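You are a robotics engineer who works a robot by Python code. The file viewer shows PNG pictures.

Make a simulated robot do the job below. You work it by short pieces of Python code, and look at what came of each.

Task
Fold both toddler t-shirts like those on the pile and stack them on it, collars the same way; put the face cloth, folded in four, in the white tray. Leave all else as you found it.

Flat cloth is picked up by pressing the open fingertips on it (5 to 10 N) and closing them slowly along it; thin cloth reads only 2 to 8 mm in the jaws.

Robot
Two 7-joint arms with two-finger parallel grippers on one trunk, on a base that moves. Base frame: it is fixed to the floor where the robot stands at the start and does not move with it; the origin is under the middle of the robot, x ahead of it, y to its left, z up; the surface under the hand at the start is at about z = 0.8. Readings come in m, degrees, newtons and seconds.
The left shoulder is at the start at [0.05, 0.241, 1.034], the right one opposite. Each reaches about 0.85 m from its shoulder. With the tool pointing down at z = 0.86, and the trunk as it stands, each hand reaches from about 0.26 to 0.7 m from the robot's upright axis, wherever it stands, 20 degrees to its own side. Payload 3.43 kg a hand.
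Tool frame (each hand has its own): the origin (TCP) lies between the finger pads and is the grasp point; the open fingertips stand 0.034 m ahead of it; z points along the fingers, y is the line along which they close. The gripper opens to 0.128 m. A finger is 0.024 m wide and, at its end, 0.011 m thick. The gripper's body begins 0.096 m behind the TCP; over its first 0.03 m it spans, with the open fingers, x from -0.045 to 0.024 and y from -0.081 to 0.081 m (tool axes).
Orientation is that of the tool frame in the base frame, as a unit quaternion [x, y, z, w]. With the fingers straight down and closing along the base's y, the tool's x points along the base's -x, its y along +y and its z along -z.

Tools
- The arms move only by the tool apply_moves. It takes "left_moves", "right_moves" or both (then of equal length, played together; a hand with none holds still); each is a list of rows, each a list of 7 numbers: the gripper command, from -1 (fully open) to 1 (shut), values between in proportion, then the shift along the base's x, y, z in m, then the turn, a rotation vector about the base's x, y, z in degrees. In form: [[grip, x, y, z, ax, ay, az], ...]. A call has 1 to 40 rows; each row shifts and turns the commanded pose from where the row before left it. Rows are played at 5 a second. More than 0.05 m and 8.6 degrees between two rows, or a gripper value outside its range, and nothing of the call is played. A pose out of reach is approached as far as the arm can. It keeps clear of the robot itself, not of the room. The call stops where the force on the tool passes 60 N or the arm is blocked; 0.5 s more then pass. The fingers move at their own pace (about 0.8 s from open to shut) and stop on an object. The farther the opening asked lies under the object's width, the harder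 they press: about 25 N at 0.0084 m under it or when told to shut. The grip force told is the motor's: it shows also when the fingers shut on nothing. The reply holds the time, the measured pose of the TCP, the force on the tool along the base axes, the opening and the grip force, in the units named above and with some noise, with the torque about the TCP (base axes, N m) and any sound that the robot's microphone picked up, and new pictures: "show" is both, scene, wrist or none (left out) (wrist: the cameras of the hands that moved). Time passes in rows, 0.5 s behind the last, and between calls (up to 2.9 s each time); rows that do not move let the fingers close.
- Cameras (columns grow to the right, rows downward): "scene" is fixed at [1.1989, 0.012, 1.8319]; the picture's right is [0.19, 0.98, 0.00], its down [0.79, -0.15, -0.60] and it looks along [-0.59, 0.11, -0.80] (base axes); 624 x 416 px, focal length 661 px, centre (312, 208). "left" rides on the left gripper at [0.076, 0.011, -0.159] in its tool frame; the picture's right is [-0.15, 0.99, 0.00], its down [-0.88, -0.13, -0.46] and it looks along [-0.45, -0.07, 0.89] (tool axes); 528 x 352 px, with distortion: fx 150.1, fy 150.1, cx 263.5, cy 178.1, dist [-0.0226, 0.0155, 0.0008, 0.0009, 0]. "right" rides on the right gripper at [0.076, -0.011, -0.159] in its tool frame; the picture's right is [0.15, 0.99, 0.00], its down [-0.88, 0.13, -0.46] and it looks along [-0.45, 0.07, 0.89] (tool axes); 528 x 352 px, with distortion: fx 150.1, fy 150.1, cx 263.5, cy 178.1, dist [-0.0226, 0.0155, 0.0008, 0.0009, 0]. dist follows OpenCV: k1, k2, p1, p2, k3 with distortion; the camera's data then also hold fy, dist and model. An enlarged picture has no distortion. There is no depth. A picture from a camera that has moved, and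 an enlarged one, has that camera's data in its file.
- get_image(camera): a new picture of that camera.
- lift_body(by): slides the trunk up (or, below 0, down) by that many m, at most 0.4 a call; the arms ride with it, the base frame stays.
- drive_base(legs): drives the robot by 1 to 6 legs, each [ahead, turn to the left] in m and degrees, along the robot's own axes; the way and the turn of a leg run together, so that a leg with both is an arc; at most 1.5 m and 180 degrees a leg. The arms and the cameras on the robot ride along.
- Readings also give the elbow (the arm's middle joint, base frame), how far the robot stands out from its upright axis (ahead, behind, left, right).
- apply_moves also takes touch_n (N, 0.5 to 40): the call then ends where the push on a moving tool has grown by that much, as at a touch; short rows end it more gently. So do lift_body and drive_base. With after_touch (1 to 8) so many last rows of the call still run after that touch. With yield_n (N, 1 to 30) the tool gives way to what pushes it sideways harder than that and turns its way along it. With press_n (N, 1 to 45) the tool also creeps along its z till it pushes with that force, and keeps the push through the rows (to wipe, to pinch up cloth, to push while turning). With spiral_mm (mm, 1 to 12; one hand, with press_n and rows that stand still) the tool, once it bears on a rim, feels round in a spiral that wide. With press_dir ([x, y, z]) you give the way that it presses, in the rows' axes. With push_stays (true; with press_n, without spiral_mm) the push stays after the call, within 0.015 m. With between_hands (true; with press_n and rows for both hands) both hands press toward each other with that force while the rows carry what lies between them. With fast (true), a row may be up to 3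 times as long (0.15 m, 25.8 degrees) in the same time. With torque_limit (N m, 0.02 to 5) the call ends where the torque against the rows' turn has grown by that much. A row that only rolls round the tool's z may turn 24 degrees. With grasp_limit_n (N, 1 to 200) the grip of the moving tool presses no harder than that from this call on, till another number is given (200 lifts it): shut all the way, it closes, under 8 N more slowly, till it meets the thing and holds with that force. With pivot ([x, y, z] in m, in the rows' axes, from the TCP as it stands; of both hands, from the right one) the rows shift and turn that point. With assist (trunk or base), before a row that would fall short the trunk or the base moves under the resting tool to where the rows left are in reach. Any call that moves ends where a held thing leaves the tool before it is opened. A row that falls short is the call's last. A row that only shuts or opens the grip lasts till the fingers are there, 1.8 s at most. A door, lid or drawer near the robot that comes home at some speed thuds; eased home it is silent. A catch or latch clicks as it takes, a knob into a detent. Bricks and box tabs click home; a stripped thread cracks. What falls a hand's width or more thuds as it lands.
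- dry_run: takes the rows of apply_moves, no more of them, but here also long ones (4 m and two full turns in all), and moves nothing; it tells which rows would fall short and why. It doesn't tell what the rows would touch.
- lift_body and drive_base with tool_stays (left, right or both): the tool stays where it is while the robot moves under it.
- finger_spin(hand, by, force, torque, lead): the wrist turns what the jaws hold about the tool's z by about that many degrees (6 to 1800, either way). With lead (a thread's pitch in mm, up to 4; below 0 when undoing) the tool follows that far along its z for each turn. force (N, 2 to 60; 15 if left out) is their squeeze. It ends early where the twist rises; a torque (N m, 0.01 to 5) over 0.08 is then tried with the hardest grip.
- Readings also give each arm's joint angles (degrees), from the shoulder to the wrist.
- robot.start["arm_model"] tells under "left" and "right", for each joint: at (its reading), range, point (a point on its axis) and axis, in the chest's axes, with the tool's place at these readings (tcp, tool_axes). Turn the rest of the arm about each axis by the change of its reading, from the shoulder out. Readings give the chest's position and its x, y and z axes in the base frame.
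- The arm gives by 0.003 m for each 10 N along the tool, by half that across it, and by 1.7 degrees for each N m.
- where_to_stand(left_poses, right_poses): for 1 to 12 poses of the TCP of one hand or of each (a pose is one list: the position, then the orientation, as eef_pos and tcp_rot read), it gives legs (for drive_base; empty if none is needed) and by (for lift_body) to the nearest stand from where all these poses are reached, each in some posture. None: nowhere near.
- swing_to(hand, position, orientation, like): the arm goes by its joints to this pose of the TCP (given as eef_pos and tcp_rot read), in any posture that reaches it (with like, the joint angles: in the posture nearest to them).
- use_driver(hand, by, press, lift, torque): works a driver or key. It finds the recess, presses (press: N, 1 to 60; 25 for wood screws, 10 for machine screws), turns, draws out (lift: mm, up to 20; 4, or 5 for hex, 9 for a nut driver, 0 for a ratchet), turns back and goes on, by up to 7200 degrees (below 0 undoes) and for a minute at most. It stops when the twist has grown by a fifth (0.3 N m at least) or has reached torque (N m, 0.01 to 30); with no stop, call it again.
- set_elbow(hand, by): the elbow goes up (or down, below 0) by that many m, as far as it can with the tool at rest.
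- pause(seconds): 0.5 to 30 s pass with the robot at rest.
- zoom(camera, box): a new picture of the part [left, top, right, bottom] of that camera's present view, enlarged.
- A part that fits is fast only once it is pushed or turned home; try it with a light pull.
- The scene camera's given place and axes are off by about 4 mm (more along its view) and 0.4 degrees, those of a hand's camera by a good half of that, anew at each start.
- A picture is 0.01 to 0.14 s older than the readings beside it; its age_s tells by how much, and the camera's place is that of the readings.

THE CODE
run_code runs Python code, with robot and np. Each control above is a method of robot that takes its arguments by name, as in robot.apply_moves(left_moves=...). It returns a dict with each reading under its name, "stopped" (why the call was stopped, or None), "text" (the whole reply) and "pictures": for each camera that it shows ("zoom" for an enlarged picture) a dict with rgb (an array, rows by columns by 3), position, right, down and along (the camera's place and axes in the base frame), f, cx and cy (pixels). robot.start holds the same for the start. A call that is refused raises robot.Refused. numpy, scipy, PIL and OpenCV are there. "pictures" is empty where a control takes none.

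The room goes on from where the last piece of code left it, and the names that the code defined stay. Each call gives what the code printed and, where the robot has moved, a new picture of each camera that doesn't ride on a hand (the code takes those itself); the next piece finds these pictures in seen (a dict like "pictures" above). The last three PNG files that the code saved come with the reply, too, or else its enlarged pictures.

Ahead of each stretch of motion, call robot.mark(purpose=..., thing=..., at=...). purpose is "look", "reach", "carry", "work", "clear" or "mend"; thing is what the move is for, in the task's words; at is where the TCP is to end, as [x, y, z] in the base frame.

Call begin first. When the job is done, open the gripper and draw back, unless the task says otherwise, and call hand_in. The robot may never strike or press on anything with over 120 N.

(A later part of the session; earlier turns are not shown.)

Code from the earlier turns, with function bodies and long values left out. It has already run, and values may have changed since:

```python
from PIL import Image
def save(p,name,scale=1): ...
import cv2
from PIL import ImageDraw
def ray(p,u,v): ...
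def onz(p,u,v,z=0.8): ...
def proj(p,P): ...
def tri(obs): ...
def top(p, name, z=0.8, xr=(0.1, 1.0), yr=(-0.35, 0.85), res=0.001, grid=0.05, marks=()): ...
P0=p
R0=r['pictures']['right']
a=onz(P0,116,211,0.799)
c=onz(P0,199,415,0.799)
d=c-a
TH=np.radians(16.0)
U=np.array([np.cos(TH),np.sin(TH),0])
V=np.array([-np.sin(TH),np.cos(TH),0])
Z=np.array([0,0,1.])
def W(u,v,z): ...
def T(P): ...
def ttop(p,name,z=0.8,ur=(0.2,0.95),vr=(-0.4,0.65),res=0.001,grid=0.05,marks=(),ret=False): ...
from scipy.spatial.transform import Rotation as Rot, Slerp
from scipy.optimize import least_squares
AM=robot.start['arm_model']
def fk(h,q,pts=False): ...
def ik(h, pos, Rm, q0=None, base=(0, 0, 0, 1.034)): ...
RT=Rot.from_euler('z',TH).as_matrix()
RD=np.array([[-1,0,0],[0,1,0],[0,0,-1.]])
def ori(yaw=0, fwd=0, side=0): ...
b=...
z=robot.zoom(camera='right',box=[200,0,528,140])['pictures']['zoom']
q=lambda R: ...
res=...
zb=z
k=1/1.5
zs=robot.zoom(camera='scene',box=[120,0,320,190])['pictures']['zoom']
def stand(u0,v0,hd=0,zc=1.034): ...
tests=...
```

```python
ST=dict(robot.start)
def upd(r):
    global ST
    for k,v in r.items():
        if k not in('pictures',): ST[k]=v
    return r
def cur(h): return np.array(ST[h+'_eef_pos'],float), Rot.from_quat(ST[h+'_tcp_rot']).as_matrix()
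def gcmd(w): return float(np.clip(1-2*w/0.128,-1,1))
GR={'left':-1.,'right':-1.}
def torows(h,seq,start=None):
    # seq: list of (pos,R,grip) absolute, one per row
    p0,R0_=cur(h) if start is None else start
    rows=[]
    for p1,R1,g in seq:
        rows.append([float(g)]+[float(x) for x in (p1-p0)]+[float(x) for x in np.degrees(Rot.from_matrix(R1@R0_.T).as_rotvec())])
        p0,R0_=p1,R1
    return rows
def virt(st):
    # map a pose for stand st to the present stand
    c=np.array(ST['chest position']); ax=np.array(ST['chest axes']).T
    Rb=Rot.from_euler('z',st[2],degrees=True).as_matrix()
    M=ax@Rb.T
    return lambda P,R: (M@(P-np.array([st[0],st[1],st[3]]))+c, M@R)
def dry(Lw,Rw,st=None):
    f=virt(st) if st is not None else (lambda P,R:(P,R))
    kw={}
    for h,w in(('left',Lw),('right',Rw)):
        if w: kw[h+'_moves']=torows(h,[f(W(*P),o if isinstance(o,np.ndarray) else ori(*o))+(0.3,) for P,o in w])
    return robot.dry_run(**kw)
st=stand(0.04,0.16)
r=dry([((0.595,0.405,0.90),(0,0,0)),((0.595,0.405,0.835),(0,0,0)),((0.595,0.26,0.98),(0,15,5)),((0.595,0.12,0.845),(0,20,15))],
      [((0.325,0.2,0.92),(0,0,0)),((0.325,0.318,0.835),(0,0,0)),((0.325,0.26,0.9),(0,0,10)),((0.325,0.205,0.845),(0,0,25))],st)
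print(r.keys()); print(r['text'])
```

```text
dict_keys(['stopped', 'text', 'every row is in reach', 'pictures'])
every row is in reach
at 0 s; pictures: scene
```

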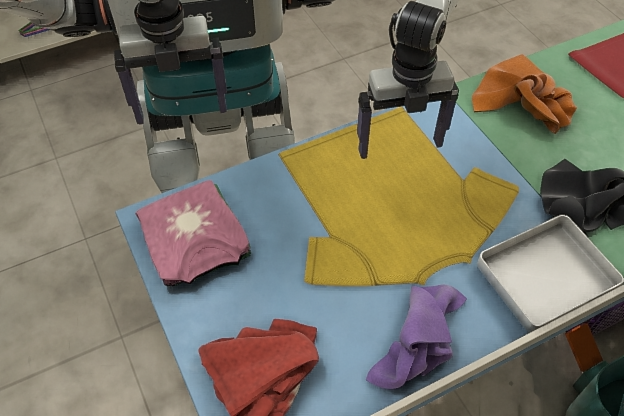

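```python
print('collide test:',dry([((0.45,0.16,0.90),(0,0,0))],[((0.45,0.15,0.90),(0,0,0))],st)['text'])
print('right fold:',dry([((0.325,0.15,0.92),(0,0,0)),((0.325,0.04,0.835),(0,0,0)),((0.325,0.1,0.9),(0,0,-10)),((0.325,0.153,0.845),(0,0,-25))],
 [((0.595,-0.047,0.90),(0,0,0)),((0.595,-0.047,0.835),(0,0,0)),((0.595,0.1,0.98),(0,15,-5)),((0.595,0.24,0.845),(0,22,-10))],st)['text'])
print('half A:',dry([((0.68,0.24,0.84),(-90,25,0)),((0.5,0.24,1.0),(-90,15,0)),((0.33,0.24,0.85),(-90,15,0))],
 [((0.68,0.12,0.84),(90,25,0)),((0.5,0.12,1.0),(90,15,0)),((0.33,0.12,0.85),(90,15,0))],st)['text'])
print('half A2:',dry([((0.68,0.24,0.84),(90,25,0)),((0.5,0.24,1.0),(90,15,0)),((0.33,0.24,0.85),(90,15,0))],
 [((0.68,0.12,0.84),(-90,25,0)),((0.5,0.12,1.0),(-90,15,0)),((0.33,0.12,0.85),(-90,15,0))],st)['text'])
for y in (-180,-135,-90,-45,0,45,90,135):
    print(y,[ (np.round(ik(h,W(*P),ori(y),base=st)[0][6]),round(ik(h,W(*P),ori(y),base=st)[1])) for h,P in [('right',(0.51,0.18,0.84)),('right',(0.34,-0.2,0.87)),('left',(0.51,0.18,0.84))]])
```

```text
collide test: left hand would fall short: row 1 (row 1: the arm would meet the other arm; short by 0.057 m and 0.0 degrees; the last pose is in reach with the trunk moved by 0.15 m; with assist the robot looks for a place from which the rows are in reach)
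right hand would fall short: row 1 (row 1: the arm would meet the other arm; short by 0.024 m and 0.0 degrees; another posture of the arm reaches the last pose; with assist the robot looks for a place from which the rows are in reach)
right fold: every row is in reach
half A: left hand would fall short: row 1, 2, 3 (row 1: joint 7 at its end (1 is at the shoulder); short by 0.16 m and 44.0 degrees; another posture of the arm reaches the last pose; with assist the robot looks for a place from which the rows are in reach)
right hand would fall short: row 1, 2, 3 (row 1: joint 7 at its end (1 is at the shoulder); short by 0.118 m and 31.0 degrees; another posture of the arm reaches the last pose; with assist the robot looks for a place from which the rows are in reach)
half A2: left hand would fall short: row 1, 2 (row 1: the arm would meet the other arm; short by 0.009 m and 2.0 degrees; another posture of the arm reaches the last pose; with assist the robot looks for a place from which the rows are in reach)
right hand would fall short: row 2 (row 2: the arm would meet the other arm; short by 0.224 m and 9.0 degrees; another posture of the arm reaches the last pose; with assist the robot looks for a place from which the rows are in reach)
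-180 [(np.float64(58.0), 0), (np.float64(44.0), 0), (np.float64(51.0), 0)]
-135 [(np.float64(18.0), 0), (np.float64(-1.0), 0), (np.float64(-170.0), 119)]
-90 [(np.float64(-24.0), 0), (np.float64(-46.0), 0), (np.float64(-170.0), 70)]
-45 [(np.float64(-68.0), 0), (np.float64(-91.0), 0), (np.float64(-157.0), 0)]
0 [(np.float64(-112.0), 0), (np.float64(-136.0), 0), (np.float64(-113.0), 0)]
45 [(np.float64(-156.0), 0), (np.float64(-170.0), 21), (np.float64(-70.0), 0)]
90 [(np.float64(-170.0), 67), (np.float64(-170.0), 120), (np.float64(-29.0), 0)]
135 [(np.float64(-170.0), 116), (np.float64(-170.0), 217), (np.float64(10.0), 0)]
at 0 s; pictures: scene
```

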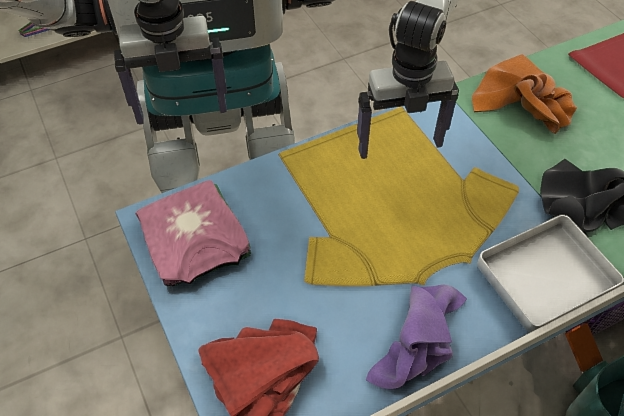

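```python
tg=W(0.045,0.15,0); print(tg)
ang=np.degrees(np.arctan2(tg[1],tg[0])); dist=np.hypot(tg[0],tg[1])
robot.mark(purpose='reach',thing='yellow t-shirt',at=[float(x) for x in W(0.595,0.405,0.90)])
r=upd(robot.drive_base(legs=[[0,float(ang)],[float(dist),0],[0,float(16-ang)]]))
print(r['text'])
print(T(np.array(ST['chest position'])))
```

```text
[0.00191117 0.15659294 0.        ]
time_s: 8.4
left_eef_pos: [0.3411, 0.5875, 0.9732]
left_tcp_rot: [-0.14, 0.99, -0.001, 0.0]
left_wrist_force: [1.7, -0.4, 0.8]
left_ft_torque: [0.24, 0.34, -0.03]
left_gripper_width: 0.128
left_finger_force: 0.1
left_joint angles: [132.5, 55.0, -115.3, 96.0, -65.8, 98.3, -142.5]
left_elbow: [0.059, 0.678, 1.158]
right_eef_pos: [0.3729, 0.2073, 1.0592]
right_tcp_rot: [-0.138, 0.99, 0.0, -0.001]
right_wrist_force: [-0.5, 1.3, 0.4]
right_ft_torque: [-0.27, -0.3, 0.06]
right_gripper_width: 0.128
right_finger_force: 0.1
right_joint angles: [135.8, 20.3, -98.4, 92.0, -46.9, 97.0, -108.7]
right_elbow: [0.344, -0.088, 1.245]
trunk travel left (down, up): [-0.205, 0.196]
robot x, y, heading: [0.004, 0.1574, 15.6]
stands out: [0.49, 0.28, 0.56, 0.39]
chest position: [0.0032, 0.1579, 1.0341]
chest axes: [[0.961, 0.2764, 0.0], [-0.2764, 0.961, -0.0003], [-0.0001, 0.0002, 1.0]]
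[0.04659918 0.15090118 1.0341    ]
at 8 s; pictures: scene
```

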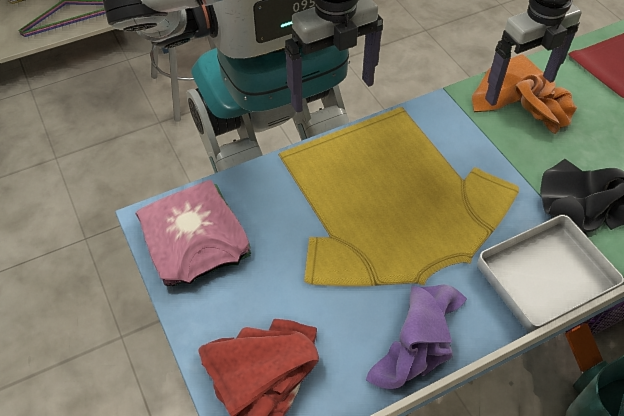

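```python
def cam(c): return robot.get_image(camera=c)['pictures'][c]
S1,L1,R1=cam('scene'),cam('left'),cam('right')
ims=[ttop(p_,None,ur=(0.25,0.75),vr=(-0.12,0.5),ret=True) for p_ in (S1,L1,R1)]
for p_,n in((S1,'a'),(L1,'b'),(R1,'c')): ttop(p_,n+'.png',ur=(0.25,0.75),vr=(-0.12,0.5),res=0.0007)
```

```text
at 8 s; pictures: a.png, b.png, c.png
```

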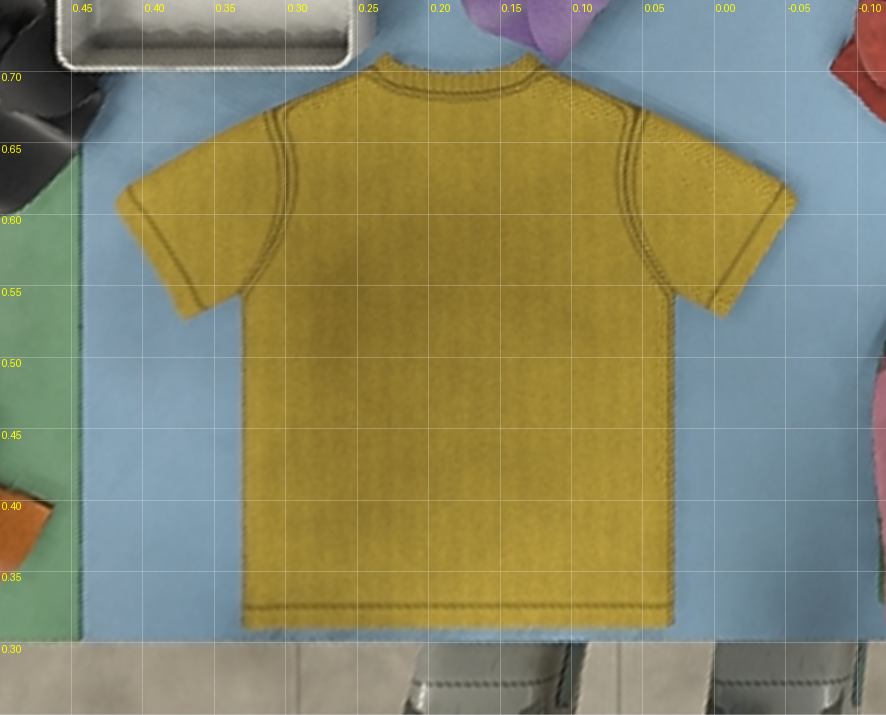

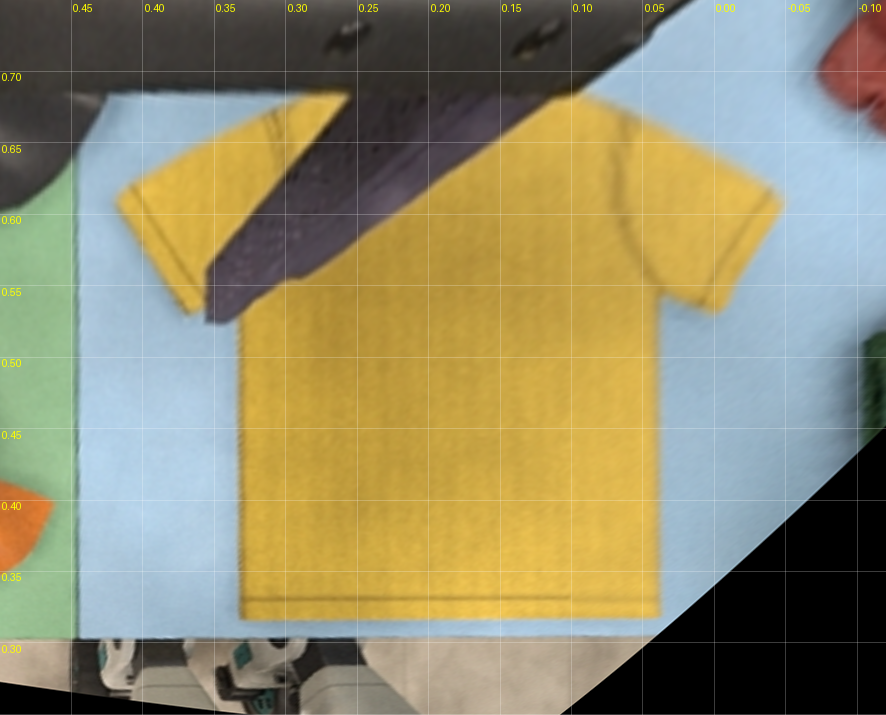

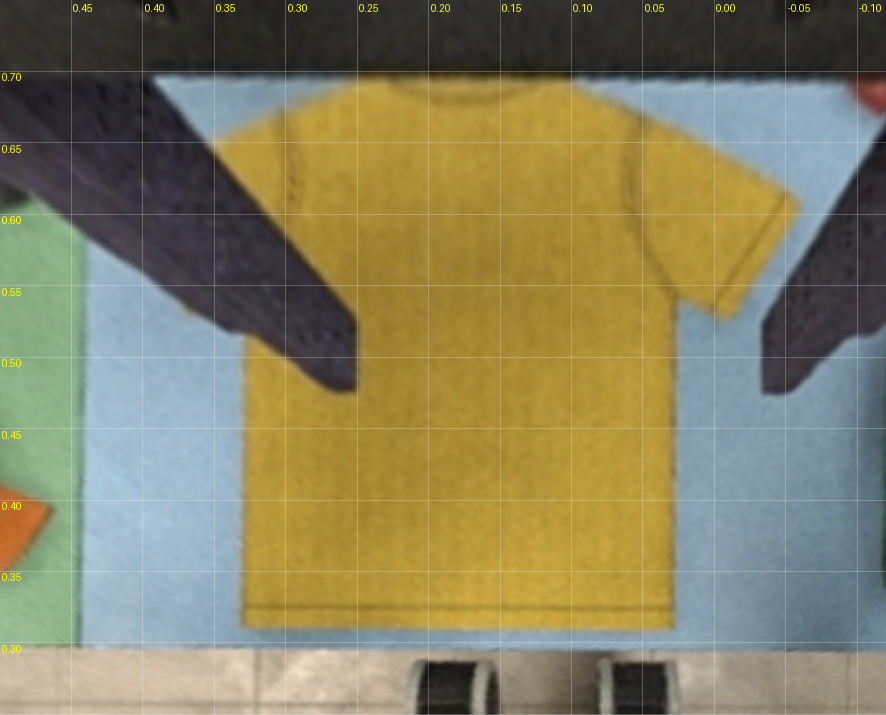

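```python
from scipy.interpolate import PchipInterpolator, CubicSpline
from scipy.spatial.transform import RotationSpline
TIP=0.034
def pose(P,o):
    # P = fingertip point in table frame, o = ori args or matrix -> TCP pose
    R=o if isinstance(o,np.ndarray) else ori(*o)
    return W(*P)-R[:,2]*TIP,R
def tip(h):
    p_,R=cur(h); return T(p_+R[:,2]*TIP)
CMD={}
def startpose(h):
    p_,R=cur(h)
    if h in CMD and np.linalg.norm(CMD[h][0]-p_)<0.0025 and Rot.from_matrix(CMD[h][1]@R.T).magnitude()<0.015: return CMD[h]
    return p_,R
def plan(wp,step=0.035,ang=7.5,nmin=2,ease=True,starts=None,knots=None):
    # wp: {hand:[(P,o,width or None),...]} same count for both hands
    K=len(next(iter(wp.values()))); D={}
    for h,w in wp.items():
        p0,R0_=startpose(h) if starts is None else starts[h][:2]
        ps=[p0+R0_[:,2]*TIP];Rs=[R0_];gs=[GR[h] if starts is None else starts[h][2]]
        for P,o,g in w:
            p1,R1=pose(P,o); ps.append(W(*P));Rs.append(R1);gs.append(gs[-1] if g is None else gcmd(g))
        D[h]=(np.array(ps),Rot.from_matrix(np.array(Rs)),np.array(gs))
    seg=np.full(K,0.3)
    for ps,Rs,gs in D.values():
        seg=np.maximum(seg,np.linalg.norm(np.diff(ps,axis=0),axis=1)/step)
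        seg=np.maximum(seg,np.degrees((Rs[1:]*Rs[:-1].inv()).magnitude())/ang)
    t=np.r_[0,np.cumsum(seg)] if knots is None else np.array(knots,float)
    n=max(nmin,int(np.ceil(t[-1]*(1.15 if ease else 1))))
    while True:
        s=np.arange(1,n+1)/n
        if ease:
            v_=np.minimum(1,np.minimum(np.arange(n)+1,n-np.arange(n))/2.5); s=np.cumsum(v_)/v_.sum()
        tt=np.clip(s*t[-1],0,t[-1]); out={};ok=True
        for h,(ps,Rs,gs) in D.items():
            P=PchipInterpolator(t,T(ps))(tt); P=P[:,:1]*U+P[:,1:2]*V+P[:,2:]*Z
            R=Slerp(t,Rs)(tt).as_matrix(); g=np.interp(tt,t,gs)
            seq=[(P[i]-R[i][:,2]*TIP,R[i],g[i]) for i in range(n)]
            R0_=Rs[0].as_matrix()
            rows=np.array(torows(h,seq,(ps[0]-R0_[:,2]*TIP,R0_)))
            if np.linalg.norm(rows[:,1:4],axis=1).max()>0.049 or np.linalg.norm(rows[:,4:],axis=1).max()>8.5: ok=False
            out[h]=(rows.tolist(),seq)
        if ok: return out
        n+=1
def brief(r):
    s='t %.1f stopped %s'%(r['time_s'],r['stopped'])
    for h in('left','right'):
        s+='\n %s tip %s w %.4f gf %.1f F %s q %s'%(h,np.round(tip(h),4),r[h+'_gripper_width'],r[h+'_finger_force'],r[h+'_wrist_force'],np.round(r[h+'_joint angles']).astype(int).tolist())
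    known=('time_s','left_','right_','trunk','robot x','stands','chest')
    ex=[x for x in r['text'].split('\n') if not x.startswith(known)]
    print(s,'chest z',r['chest position'][2],ex if ex else '')
def check(pl):
    return robot.dry_run(**{h+'_moves':v[0][:40] for h,v in pl.items()})['text']
def play(pl,force=False,quiet=False,**kw):
    n=len(next(iter(pl.values()))[0])
    for i in range(0,n,40):
        args={h+'_moves':v[0][i:i+40] for h,v in pl.items()}
        if not force:
            t_=robot.dry_run(**args)['text']
            if 'every row is in reach' not in t_: raise RuntimeError(t_)
        r=upd(robot.apply_moves(**args,**kw))
        for h,v in pl.items():
            e=v[1][min(i+39,n-1)]; CMD[h]=(e[0],e[1]); GR[h]=float(e[2])
        if r['stopped']: break
    if not quiet: brief(r)
    return r
def go(left=None,right=None,step=0.035,ang=7.5,nmin=2,ease=True,knots=None,**kw):
    wp={h:w for h,w in(('left',left),('right',right)) if w}
    return play(plan(wp,step,ang,nmin,ease,knots=knots),**kw)
def mark(purpose,thing,P):
    robot.mark(purpose=purpose,thing=thing,at=[float(x) for x in W(P[0],P[1],P[2]+TIP)])
def wrist(names=('left','right'),scale=2):
    o={}
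    for h in names:
        o[h]=cam(h); save(o[h],h+'.png',scale)
    return o
mark('reach','yellow t-shirt, left sleeve and hem corner',(0.595,0.388,0.808))
r=go(left=[((0.585,0.395,0.86),(0,0,0),0.036),((0.595,0.388,0.812),(0,0,0),0.036)],
     right=[((0.335,0.30,0.87),(0,0,0),0.033),((0.328,0.310,0.812),(0,0,0),0.033)])
Wp=wrist()
```

```text
t 11.3 stopped None
 left tip [0.5952 0.388  0.8117] w 0.0355 gf 0.1 F [1.9, 0.5, 1.8] q [112, 34, -117, 77, -69, 80, -143]
 right tip [0.3284 0.3098 0.8116] w 0.0326 gf 0.0 F [-0.9, 0.9, -0.2] q [110, -16, -96, 89, -70, 79, -78] chest z 1.0337 ["left joints allow a turn about the tool's z of: [30.0, -320.0]", "right joints allow a turn about the tool's z of: [0.0, -90.0]"]
at 11 s; pictures: scene, left.png, right.png
```

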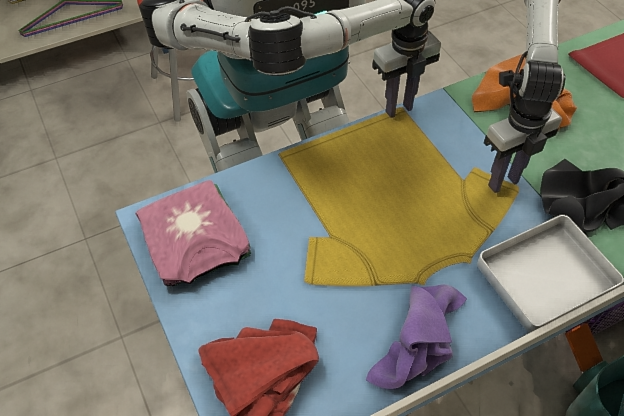

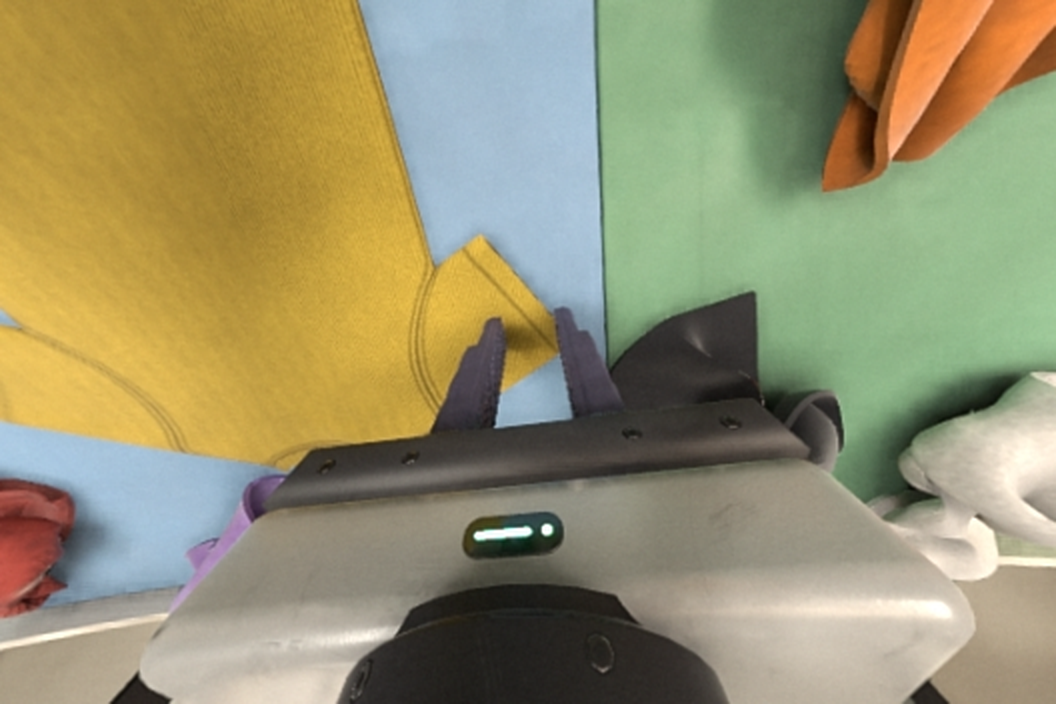

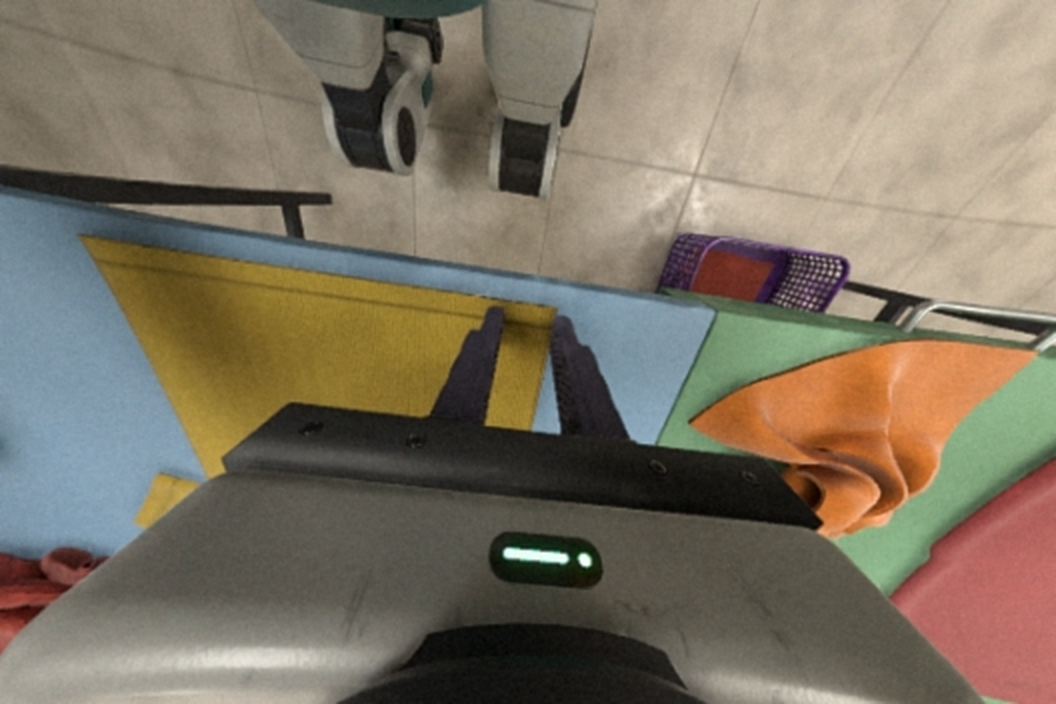

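```python
def fingmarks(h):
    p_,R=cur(h); w=ST[h+'_gripper_width']; m=[]
    for sy in(-1,1):
        for sx in(-1,1):
            for t_ in (0,0.011): m.append(T(p_+R@np.array([sx*0.012,sy*(w/2+t_),TIP])))
    return m
def zoomtip(h,half=45):
    c=cam(h); uv=proj(c,W(*tip(h)))
    return robot.zoom(camera=h,box=[int(uv[0]-half*1.5),int(uv[1]-half),int(uv[0]+half*1.5),int(uv[1]+half)])['pictures']['zoom']
def near(h,z=0.801,rad=0.08,name=None):
    zt=zoomtip(h,60); t_=tip(h)
    ttop(zt,name or h+'_near.png',z=z,ur=(t_[0]-rad,t_[0]+rad),vr=(t_[1]-rad*1.3,t_[1]+rad*1.3),res=rad/300,grid=0.02,marks=fingmarks(h))
near('left');near('right')
```

```text
at 11 s; pictures: left_near.png, right_near.png
```

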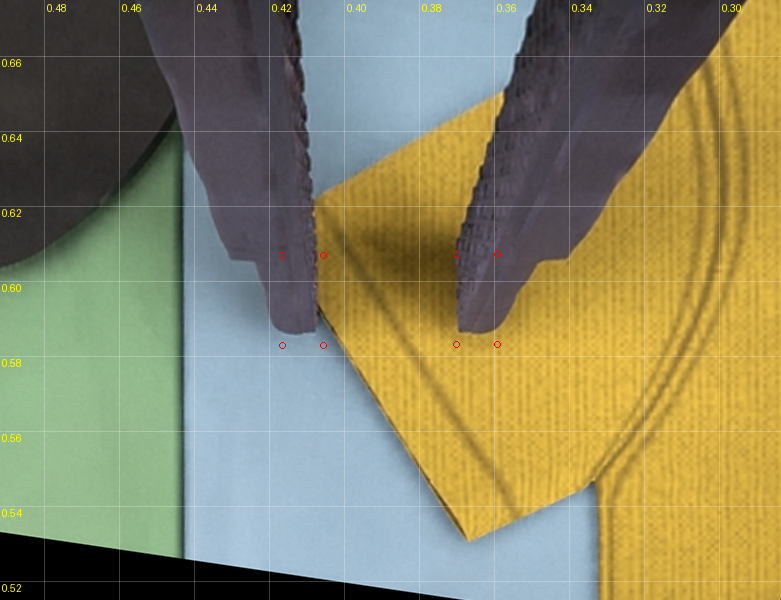

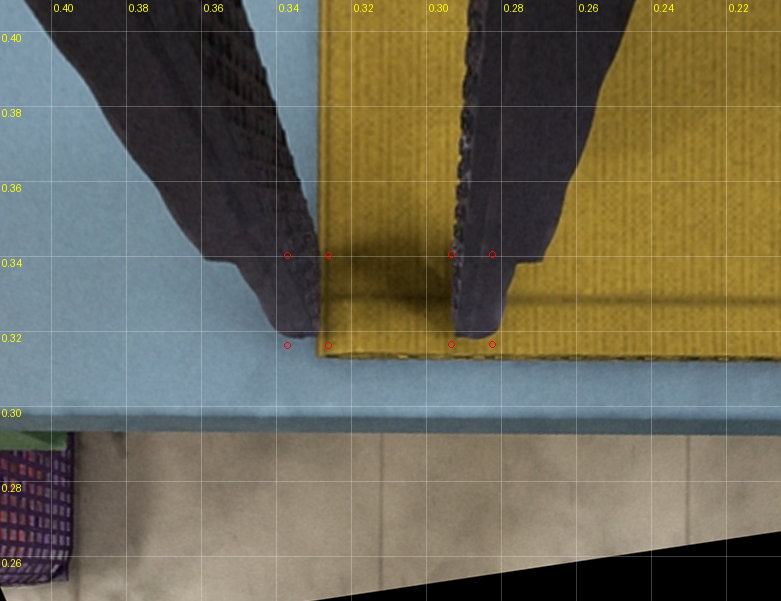

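```python
r=go(left=[((0.599,0.385,0.804),(0,0,0),None)],right=[((0.328,0.307,0.804),(0,0,0),None)],quiet=True)
brief(r)
r=upd(robot.apply_moves(left_moves=[[GR['left'],0,0,0,0,0,0]]*5,right_moves=[[GR['right'],0,0,0,0,0,0]]*5,press_n=7))
brief(r)
```

```text
t 12.1 stopped None
 left tip [0.5992 0.3848 0.8042] w 0.0355 gf 0.0 F [0.4, -0.8, 0.6] q [111, 33, -117, 76, -69, 80, -143]
 right tip [0.3282 0.3067 0.8041] w 0.0326 gf 0.1 F [0.6, 1.6, 1.3] q [110, -16, -97, 90, -70, 78, -78] chest z 1.0337 ["left joints allow a turn about the tool's z of: [30.0, -320.0]", "right joints allow a turn about the tool's z of: [20.0, -90.0]"]
t 13.2 stopped None
 left tip [0.5993 0.3846 0.8026] w 0.0355 gf 0.3 F [-0.7, -0.1, 6.6] q [110, 33, -117, 76, -70, 80, -143]
 right tip [0.328  0.3066 0.8018] w 0.0326 gf 0.0 F [2.0, 1.4, 8.7] q [110, -16, -98, 90, -71, 78, -78] chest z 1.0339 ["left joints allow a turn about the tool's z of: [30.0, -320.0]", "right joints allow a turn about the tool's z of: [10.0, -90.0]"]
at 13 s; pictures: scene
```

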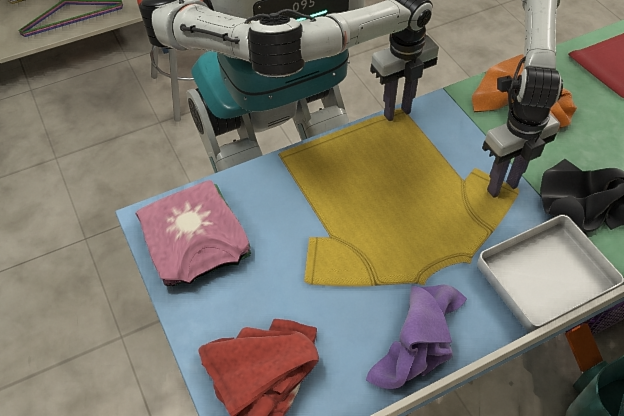

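```python
def close_rows(h,shift,n=6):
    w=ST[h+'_gripper_width']; rows=[]
    s=W(*shift)/n
    for i in range(n): rows.append([gcmd(w*(1-(i+1)/n)),*map(float,s),0,0,0])
    rows.append([1,0,0,0,0,0,0])
    return rows
def pinch(shifts,f=7,n=6):
    r=upd(robot.apply_moves(**{h+'_moves':close_rows(h,s,n) for h,s in shifts.items()},press_n=f))
    for h in shifts: GR[h]=1.; CMD.pop(h,None)
    brief(r); return r
r=pinch({'left':(0,-0.016,0),'right':(0,-0.0145,0)})
save(zoomtip('left'),'left.png',1.5);save(zoomtip('right'),'right.png',1.5)
save(robot.zoom(camera='scene',box=[360,80,540,200])['pictures']['zoom'],'z.png',1.5)
```

```text
t 14.8 stopped None
 left tip [0.5993 0.3687 0.8027] w 0.0038 gf 24.8 F [0.2, 1.9, 6.8] q [110, 32, -117, 77, -70, 79, -141]
 right tip [0.3273 0.2939 0.8018] w 0.0042 gf 25.2 F [-0.5, 2.6, 8.3] q [110, -14, -98, 93, -71, 77, -77] chest z 1.0338 ["left joints allow a turn about the tool's z of: [30.0, -320.0]", "right joints allow a turn about the tool's z of: [80.0, -90.0]"]
at 15 s; pictures: scene, left.png, right.png, z.png
```

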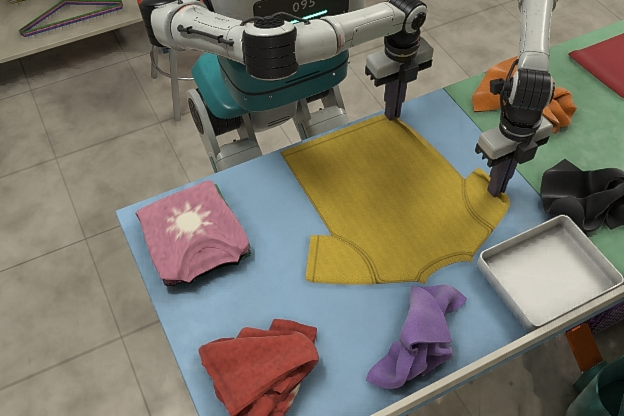

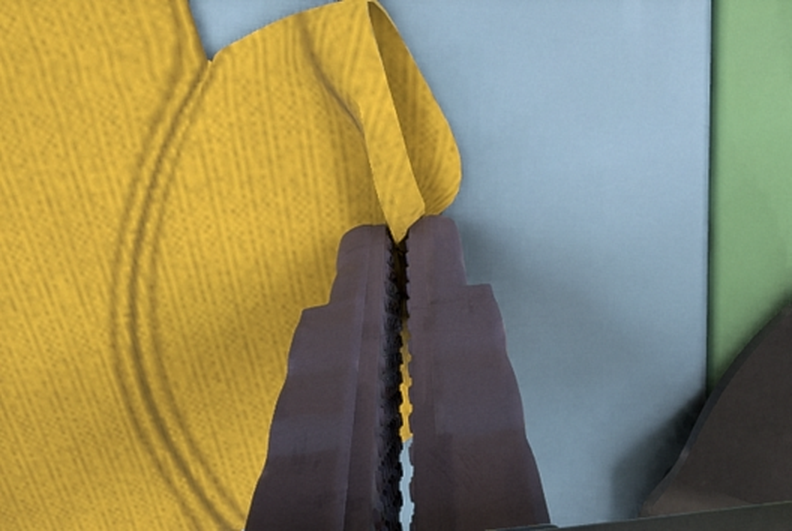

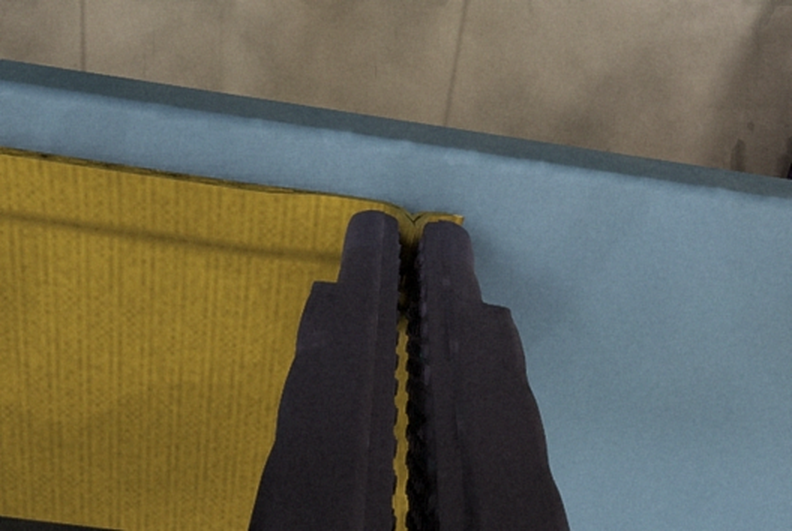

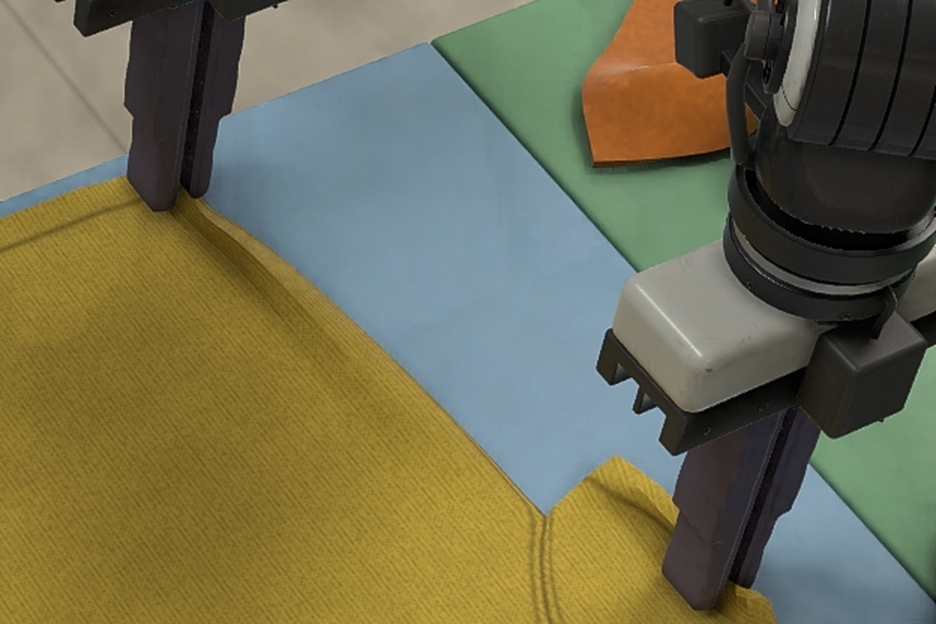

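```python
def sview(name='top.png',z=0.801,ur=(0.25,0.75),vr=(-0.12,0.5),res=0.0007,grid=0.05,marks=()):
    # enlarged scene view, rectified
    c=cam('scene'); uv=proj(c,np.array([W(a,b,z) for a in ur for b in vr]))
    box=[int(max(0,uv[:,0].min())),int(max(0,uv[:,1].min())),int(min(624,uv[:,0].max()+1)),int(min(416,uv[:,1].max()+1))]
    zz=robot.zoom(camera='scene',box=box)['pictures']['zoom']
    ttop(zz,name,z=z,ur=ur,vr=vr,res=res,grid=grid,marks=marks); return zz
zz=sview()
```

```text
at 15 s; pictures: top.png
```

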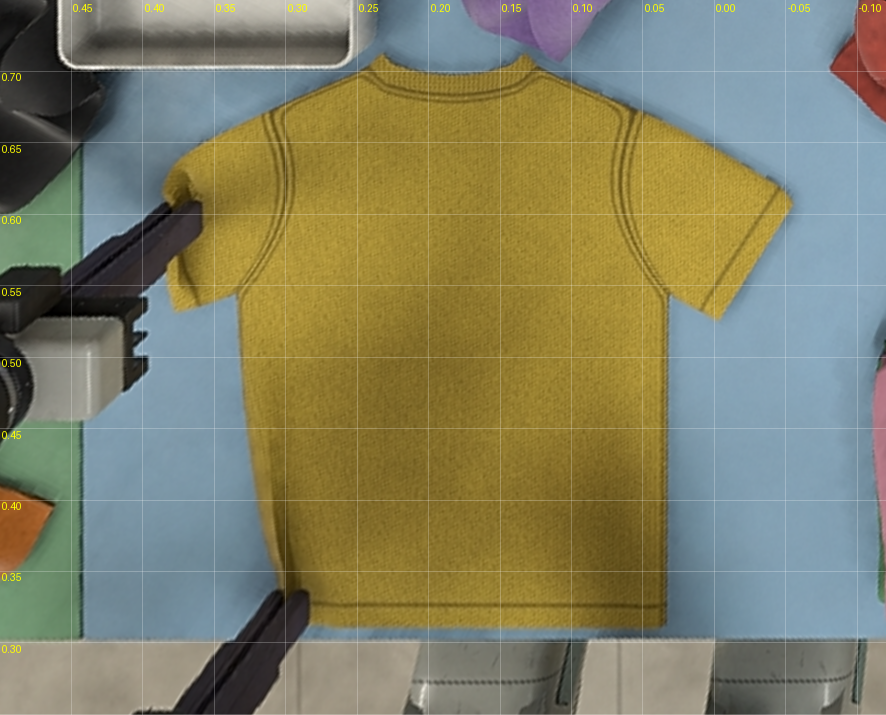

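```python
def arc(u,v0,vf,vend,zend,o_end,o0=(0,0,0),n=6,hs=0.92,z0=0.803,u1=None):
    w=[]; c=(v0+vend)/2; a=(v0-vend)/2; rr=abs(v0-vf)*hs
    for i in range(1,n+1):
        s=i/n; th=np.pi*s
        w.append(((u if u1 is None else u+(u1-u)*s,c+a*np.cos(th),z0+rr*np.sin(th)+(zend-z0)*s*s),tuple(np.array(o0)*(1-s)+np.array(o_end)*s),None))
    return w
pl=plan({'left':arc(0.5993,0.3687,0.2655,0.168,0.814,(0,12,22)),'right':arc(0.3275,0.2939,0.2655,0.240,0.812,(0,0,35))},step=0.022)
print(len(pl['left'][0]),check(pl))
mark('work','fold the yellow t-shirt, left side',(0.599,0.168,0.814))
r=play(pl)
save(zoomtip('left',70),'left.png',1.5);save(zoomtip('right',70),'right.png',1.5)
zz=sview()
```

```text
16 every row is in reach
t 18.4 stopped None
 left tip [0.5981 0.1669 0.8101] w 0.0038 gf 25.8 F [0.4, 0.2, 2.3] q [109, -11, -119, 58, -76, 88, -119]
 right tip [0.3282 0.2388 0.81  ] w 0.0042 gf 25.0 F [-1.2, 3.1, 0.7] q [100, 26, -100, 131, -99, 47, -70] chest z 1.0345 ["left joints allow a turn about the tool's z of: [50.0, -170.0]", "right joints allow a turn about the tool's z of: [250.0, -100.0]"]
at 19 s; pictures: scene, left.png, right.png, top.png
```

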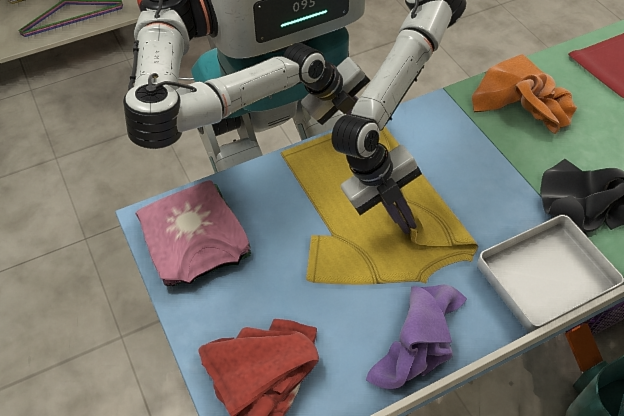

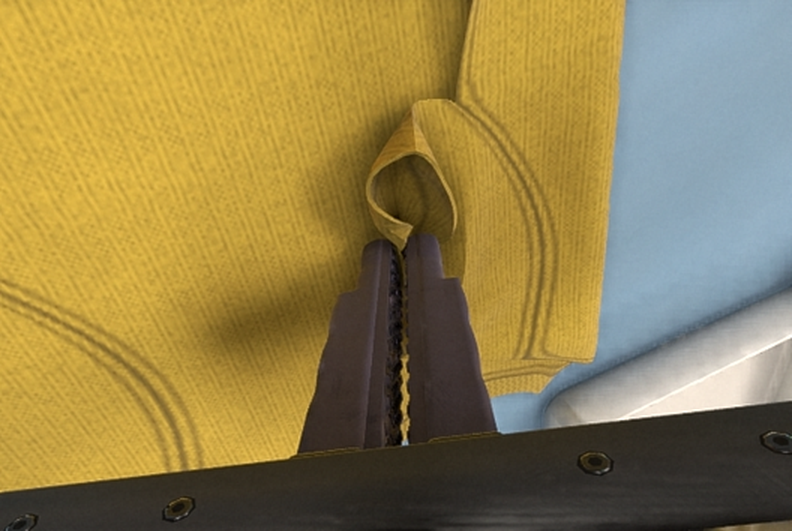

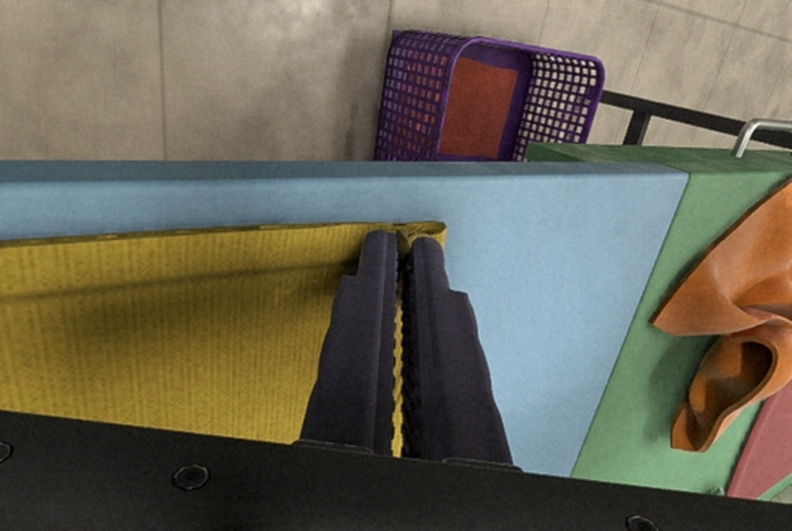

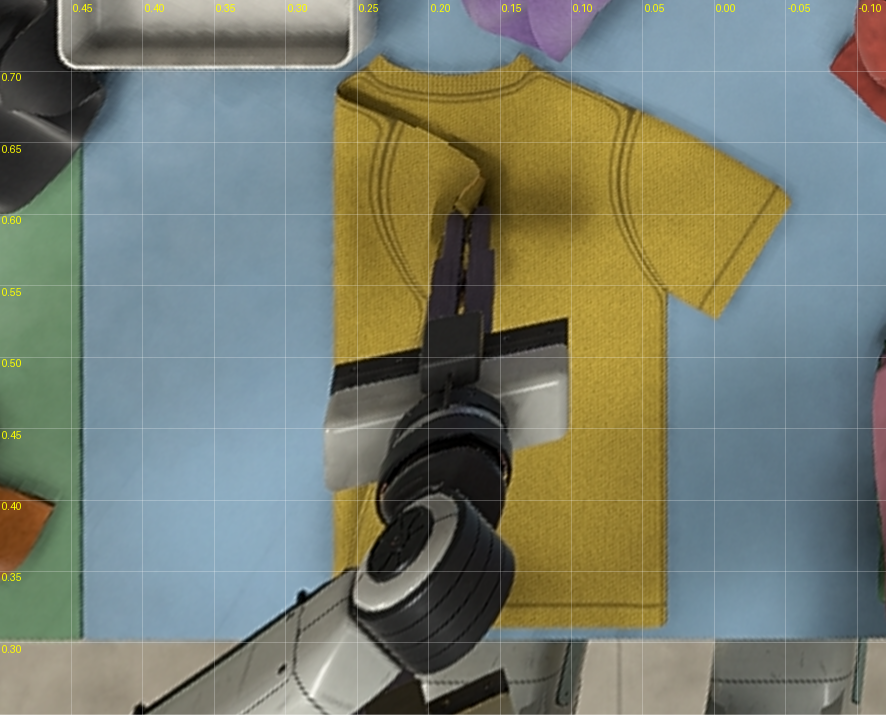

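```python
mark('clear','yellow t-shirt, left side',(0.599,0.12,0.83))
r=go(left=[((0.598,0.163,0.814),(0,12,16),0.022)],right=[((0.328,0.236,0.815),(0,0,26),0.022)],nmin=3)
save(zoomtip('left',50),'left.png',1.5);save(zoomtip('right',50),'right.png',1.5)
```

```text
t 19.9 stopped None
 left tip [0.5986 0.1636 0.8133] w 0.0218 gf 0.1 F [2.2, -0.3, 0.2] q [111, -7, -118, 64, -75, 83, -117]
 right tip [0.3286 0.2347 0.8126] w 0.0224 gf 0.1 F [1.1, 0.9, 0.4] q [105, 19, -98, 126, -89, 55, -71] chest z 1.0339 ["left joints allow a turn about the tool's z of: [50.0, -220.0]", "right joints allow a turn about the tool's z of: [360.0, -100.0]"]
at 20 s; pictures: scene, left.png, right.png
```

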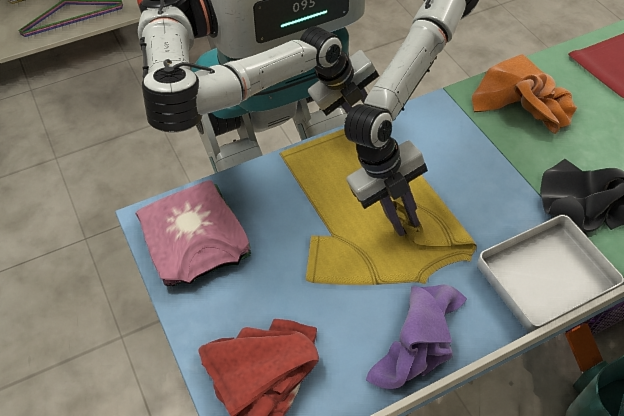

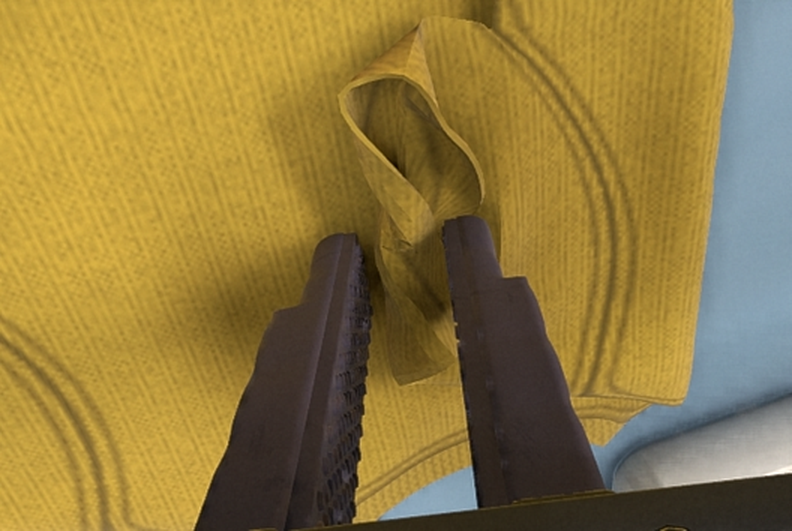

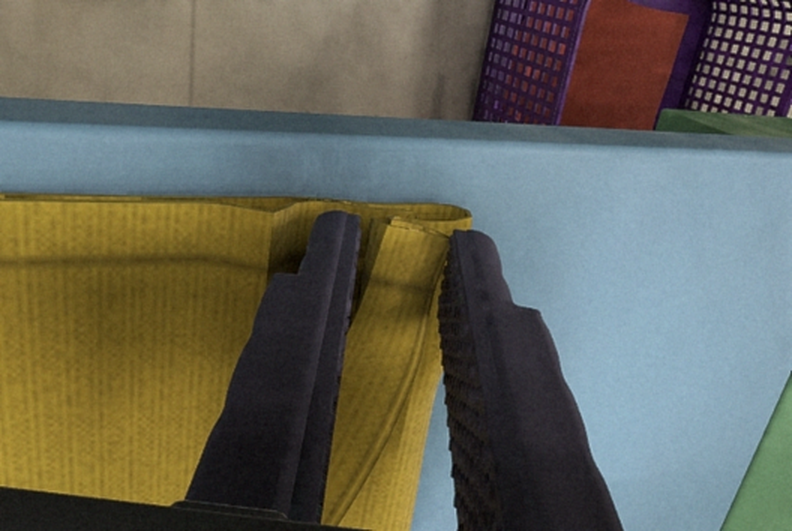

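```python
r=go(left=[((0.598,0.158,0.812),(0,12,6),None),((0.598,0.125,0.811),(0,12,0),None),((0.598,0.10,0.816),(0,12,0),None),((0.59,0.10,0.85),(0,12,0),None)],
     right=[((0.332,0.233,0.812),(0,0,8),None),((0.332,0.205,0.8105),(0,0,0),None),((0.332,0.185,0.814),(0,0,0),None),((0.335,0.165,0.85),(0,0,0),None)],step=0.018)
save(zoomtip('left',70),'left.png',1.5);save(zoomtip('right',70),'right.png',1.5)
```

```text
t 22.5 stopped None
 left tip [0.5905 0.1009 0.8495] w 0.0218 gf 0.1 F [2.7, -0.5, -0.6] q [113, -2, -109, 67, -72, 77, -114]
 right tip [0.3351 0.1648 0.8499] w 0.0224 gf 0.0 F [0.1, 0.4, -1.2] q [115, 11, -95, 116, -67, 80, -78] chest z 1.034 ["left joints allow a turn about the tool's z of: [60.0, -240.0]", "right joints allow a turn about the tool's z of: [310.0, -100.0]"]
at 22 s; pictures: scene, left.png, right.png
```

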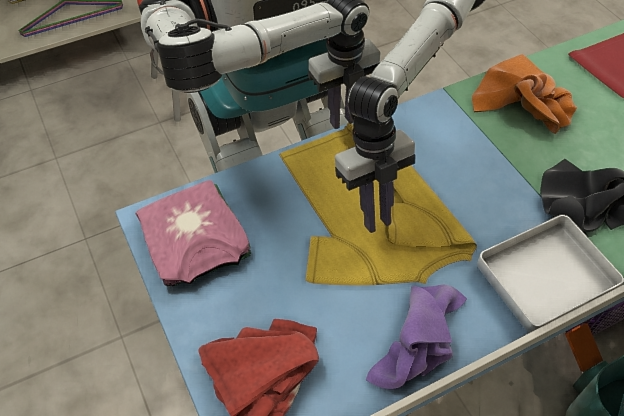

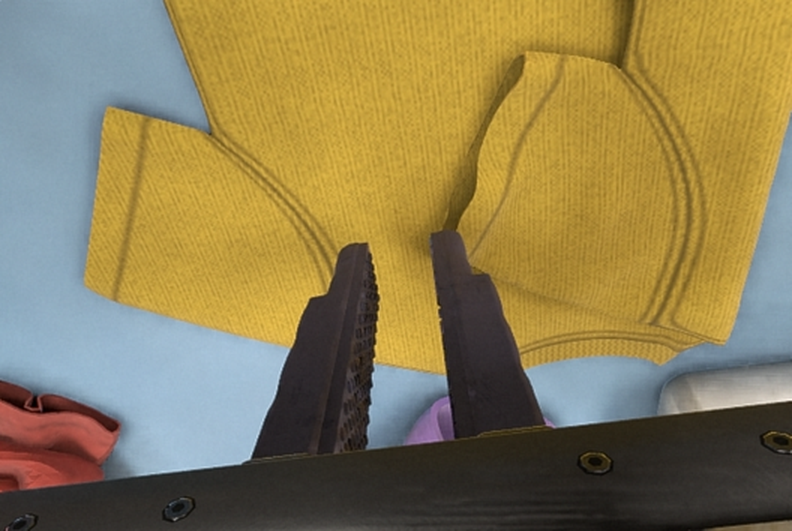

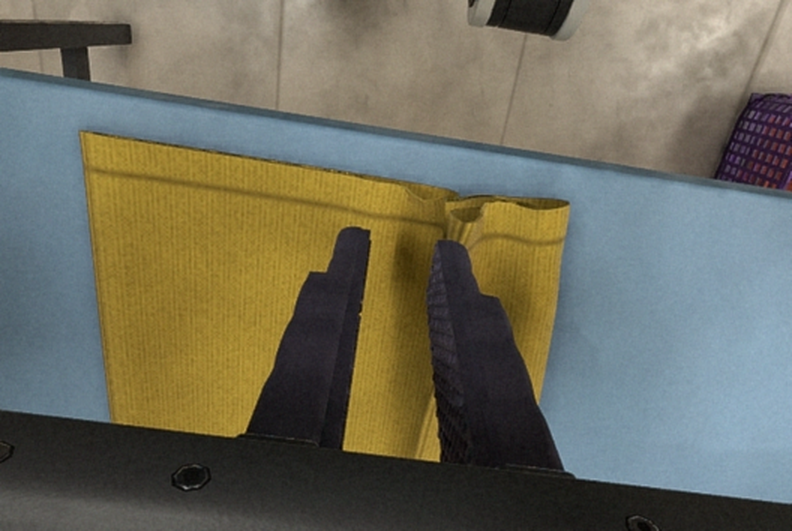

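```python
pl=plan({'left':[((0.54,0.20,0.875),(0,5,0),0.033),((0.39,0.19,0.88),(0,0,0),None),((0.335,0.08,0.85),(0,0,0),None),((0.328,0.056,0.812),(0,0,0),None)],
         'right':[((0.37,0.02,0.88),(0,0,0),0.036),((0.50,-0.05,0.88),(0,0,0),None),((0.585,-0.03,0.85),(0,0,0),None),((0.598,-0.022,0.812),(0,0,0),None)]},step=0.04)
print(len(pl['left'][0]),check(pl))
mark('reach','yellow t-shirt, right sleeve and hem corner',(0.598,-0.022,0.803))
r=play(pl)
near('left');near('right'); zz=sview()
```

```text
14 every row is in reach
t 25.8 stopped None
 left tip [0.3284 0.0564 0.8108] w 0.0336 gf 0.1 F [0.0, 0.8, 0.4] q [121, -7, -105, 103, -61, 67, -80]
 right tip [ 0.5979 -0.0224  0.8116] w 0.0358 gf 0.0 F [-1.3, 1.0, 0.4] q [102, 28, -102, 75, -78, 88, -135] chest z 1.0343 ["left joints allow a turn about the tool's z of: [100.0, -100.0]", "right joints allow a turn about the tool's z of: [320.0, -30.0]"]
at 26 s; pictures: scene, left_near.png, right_near.png, top.png
```

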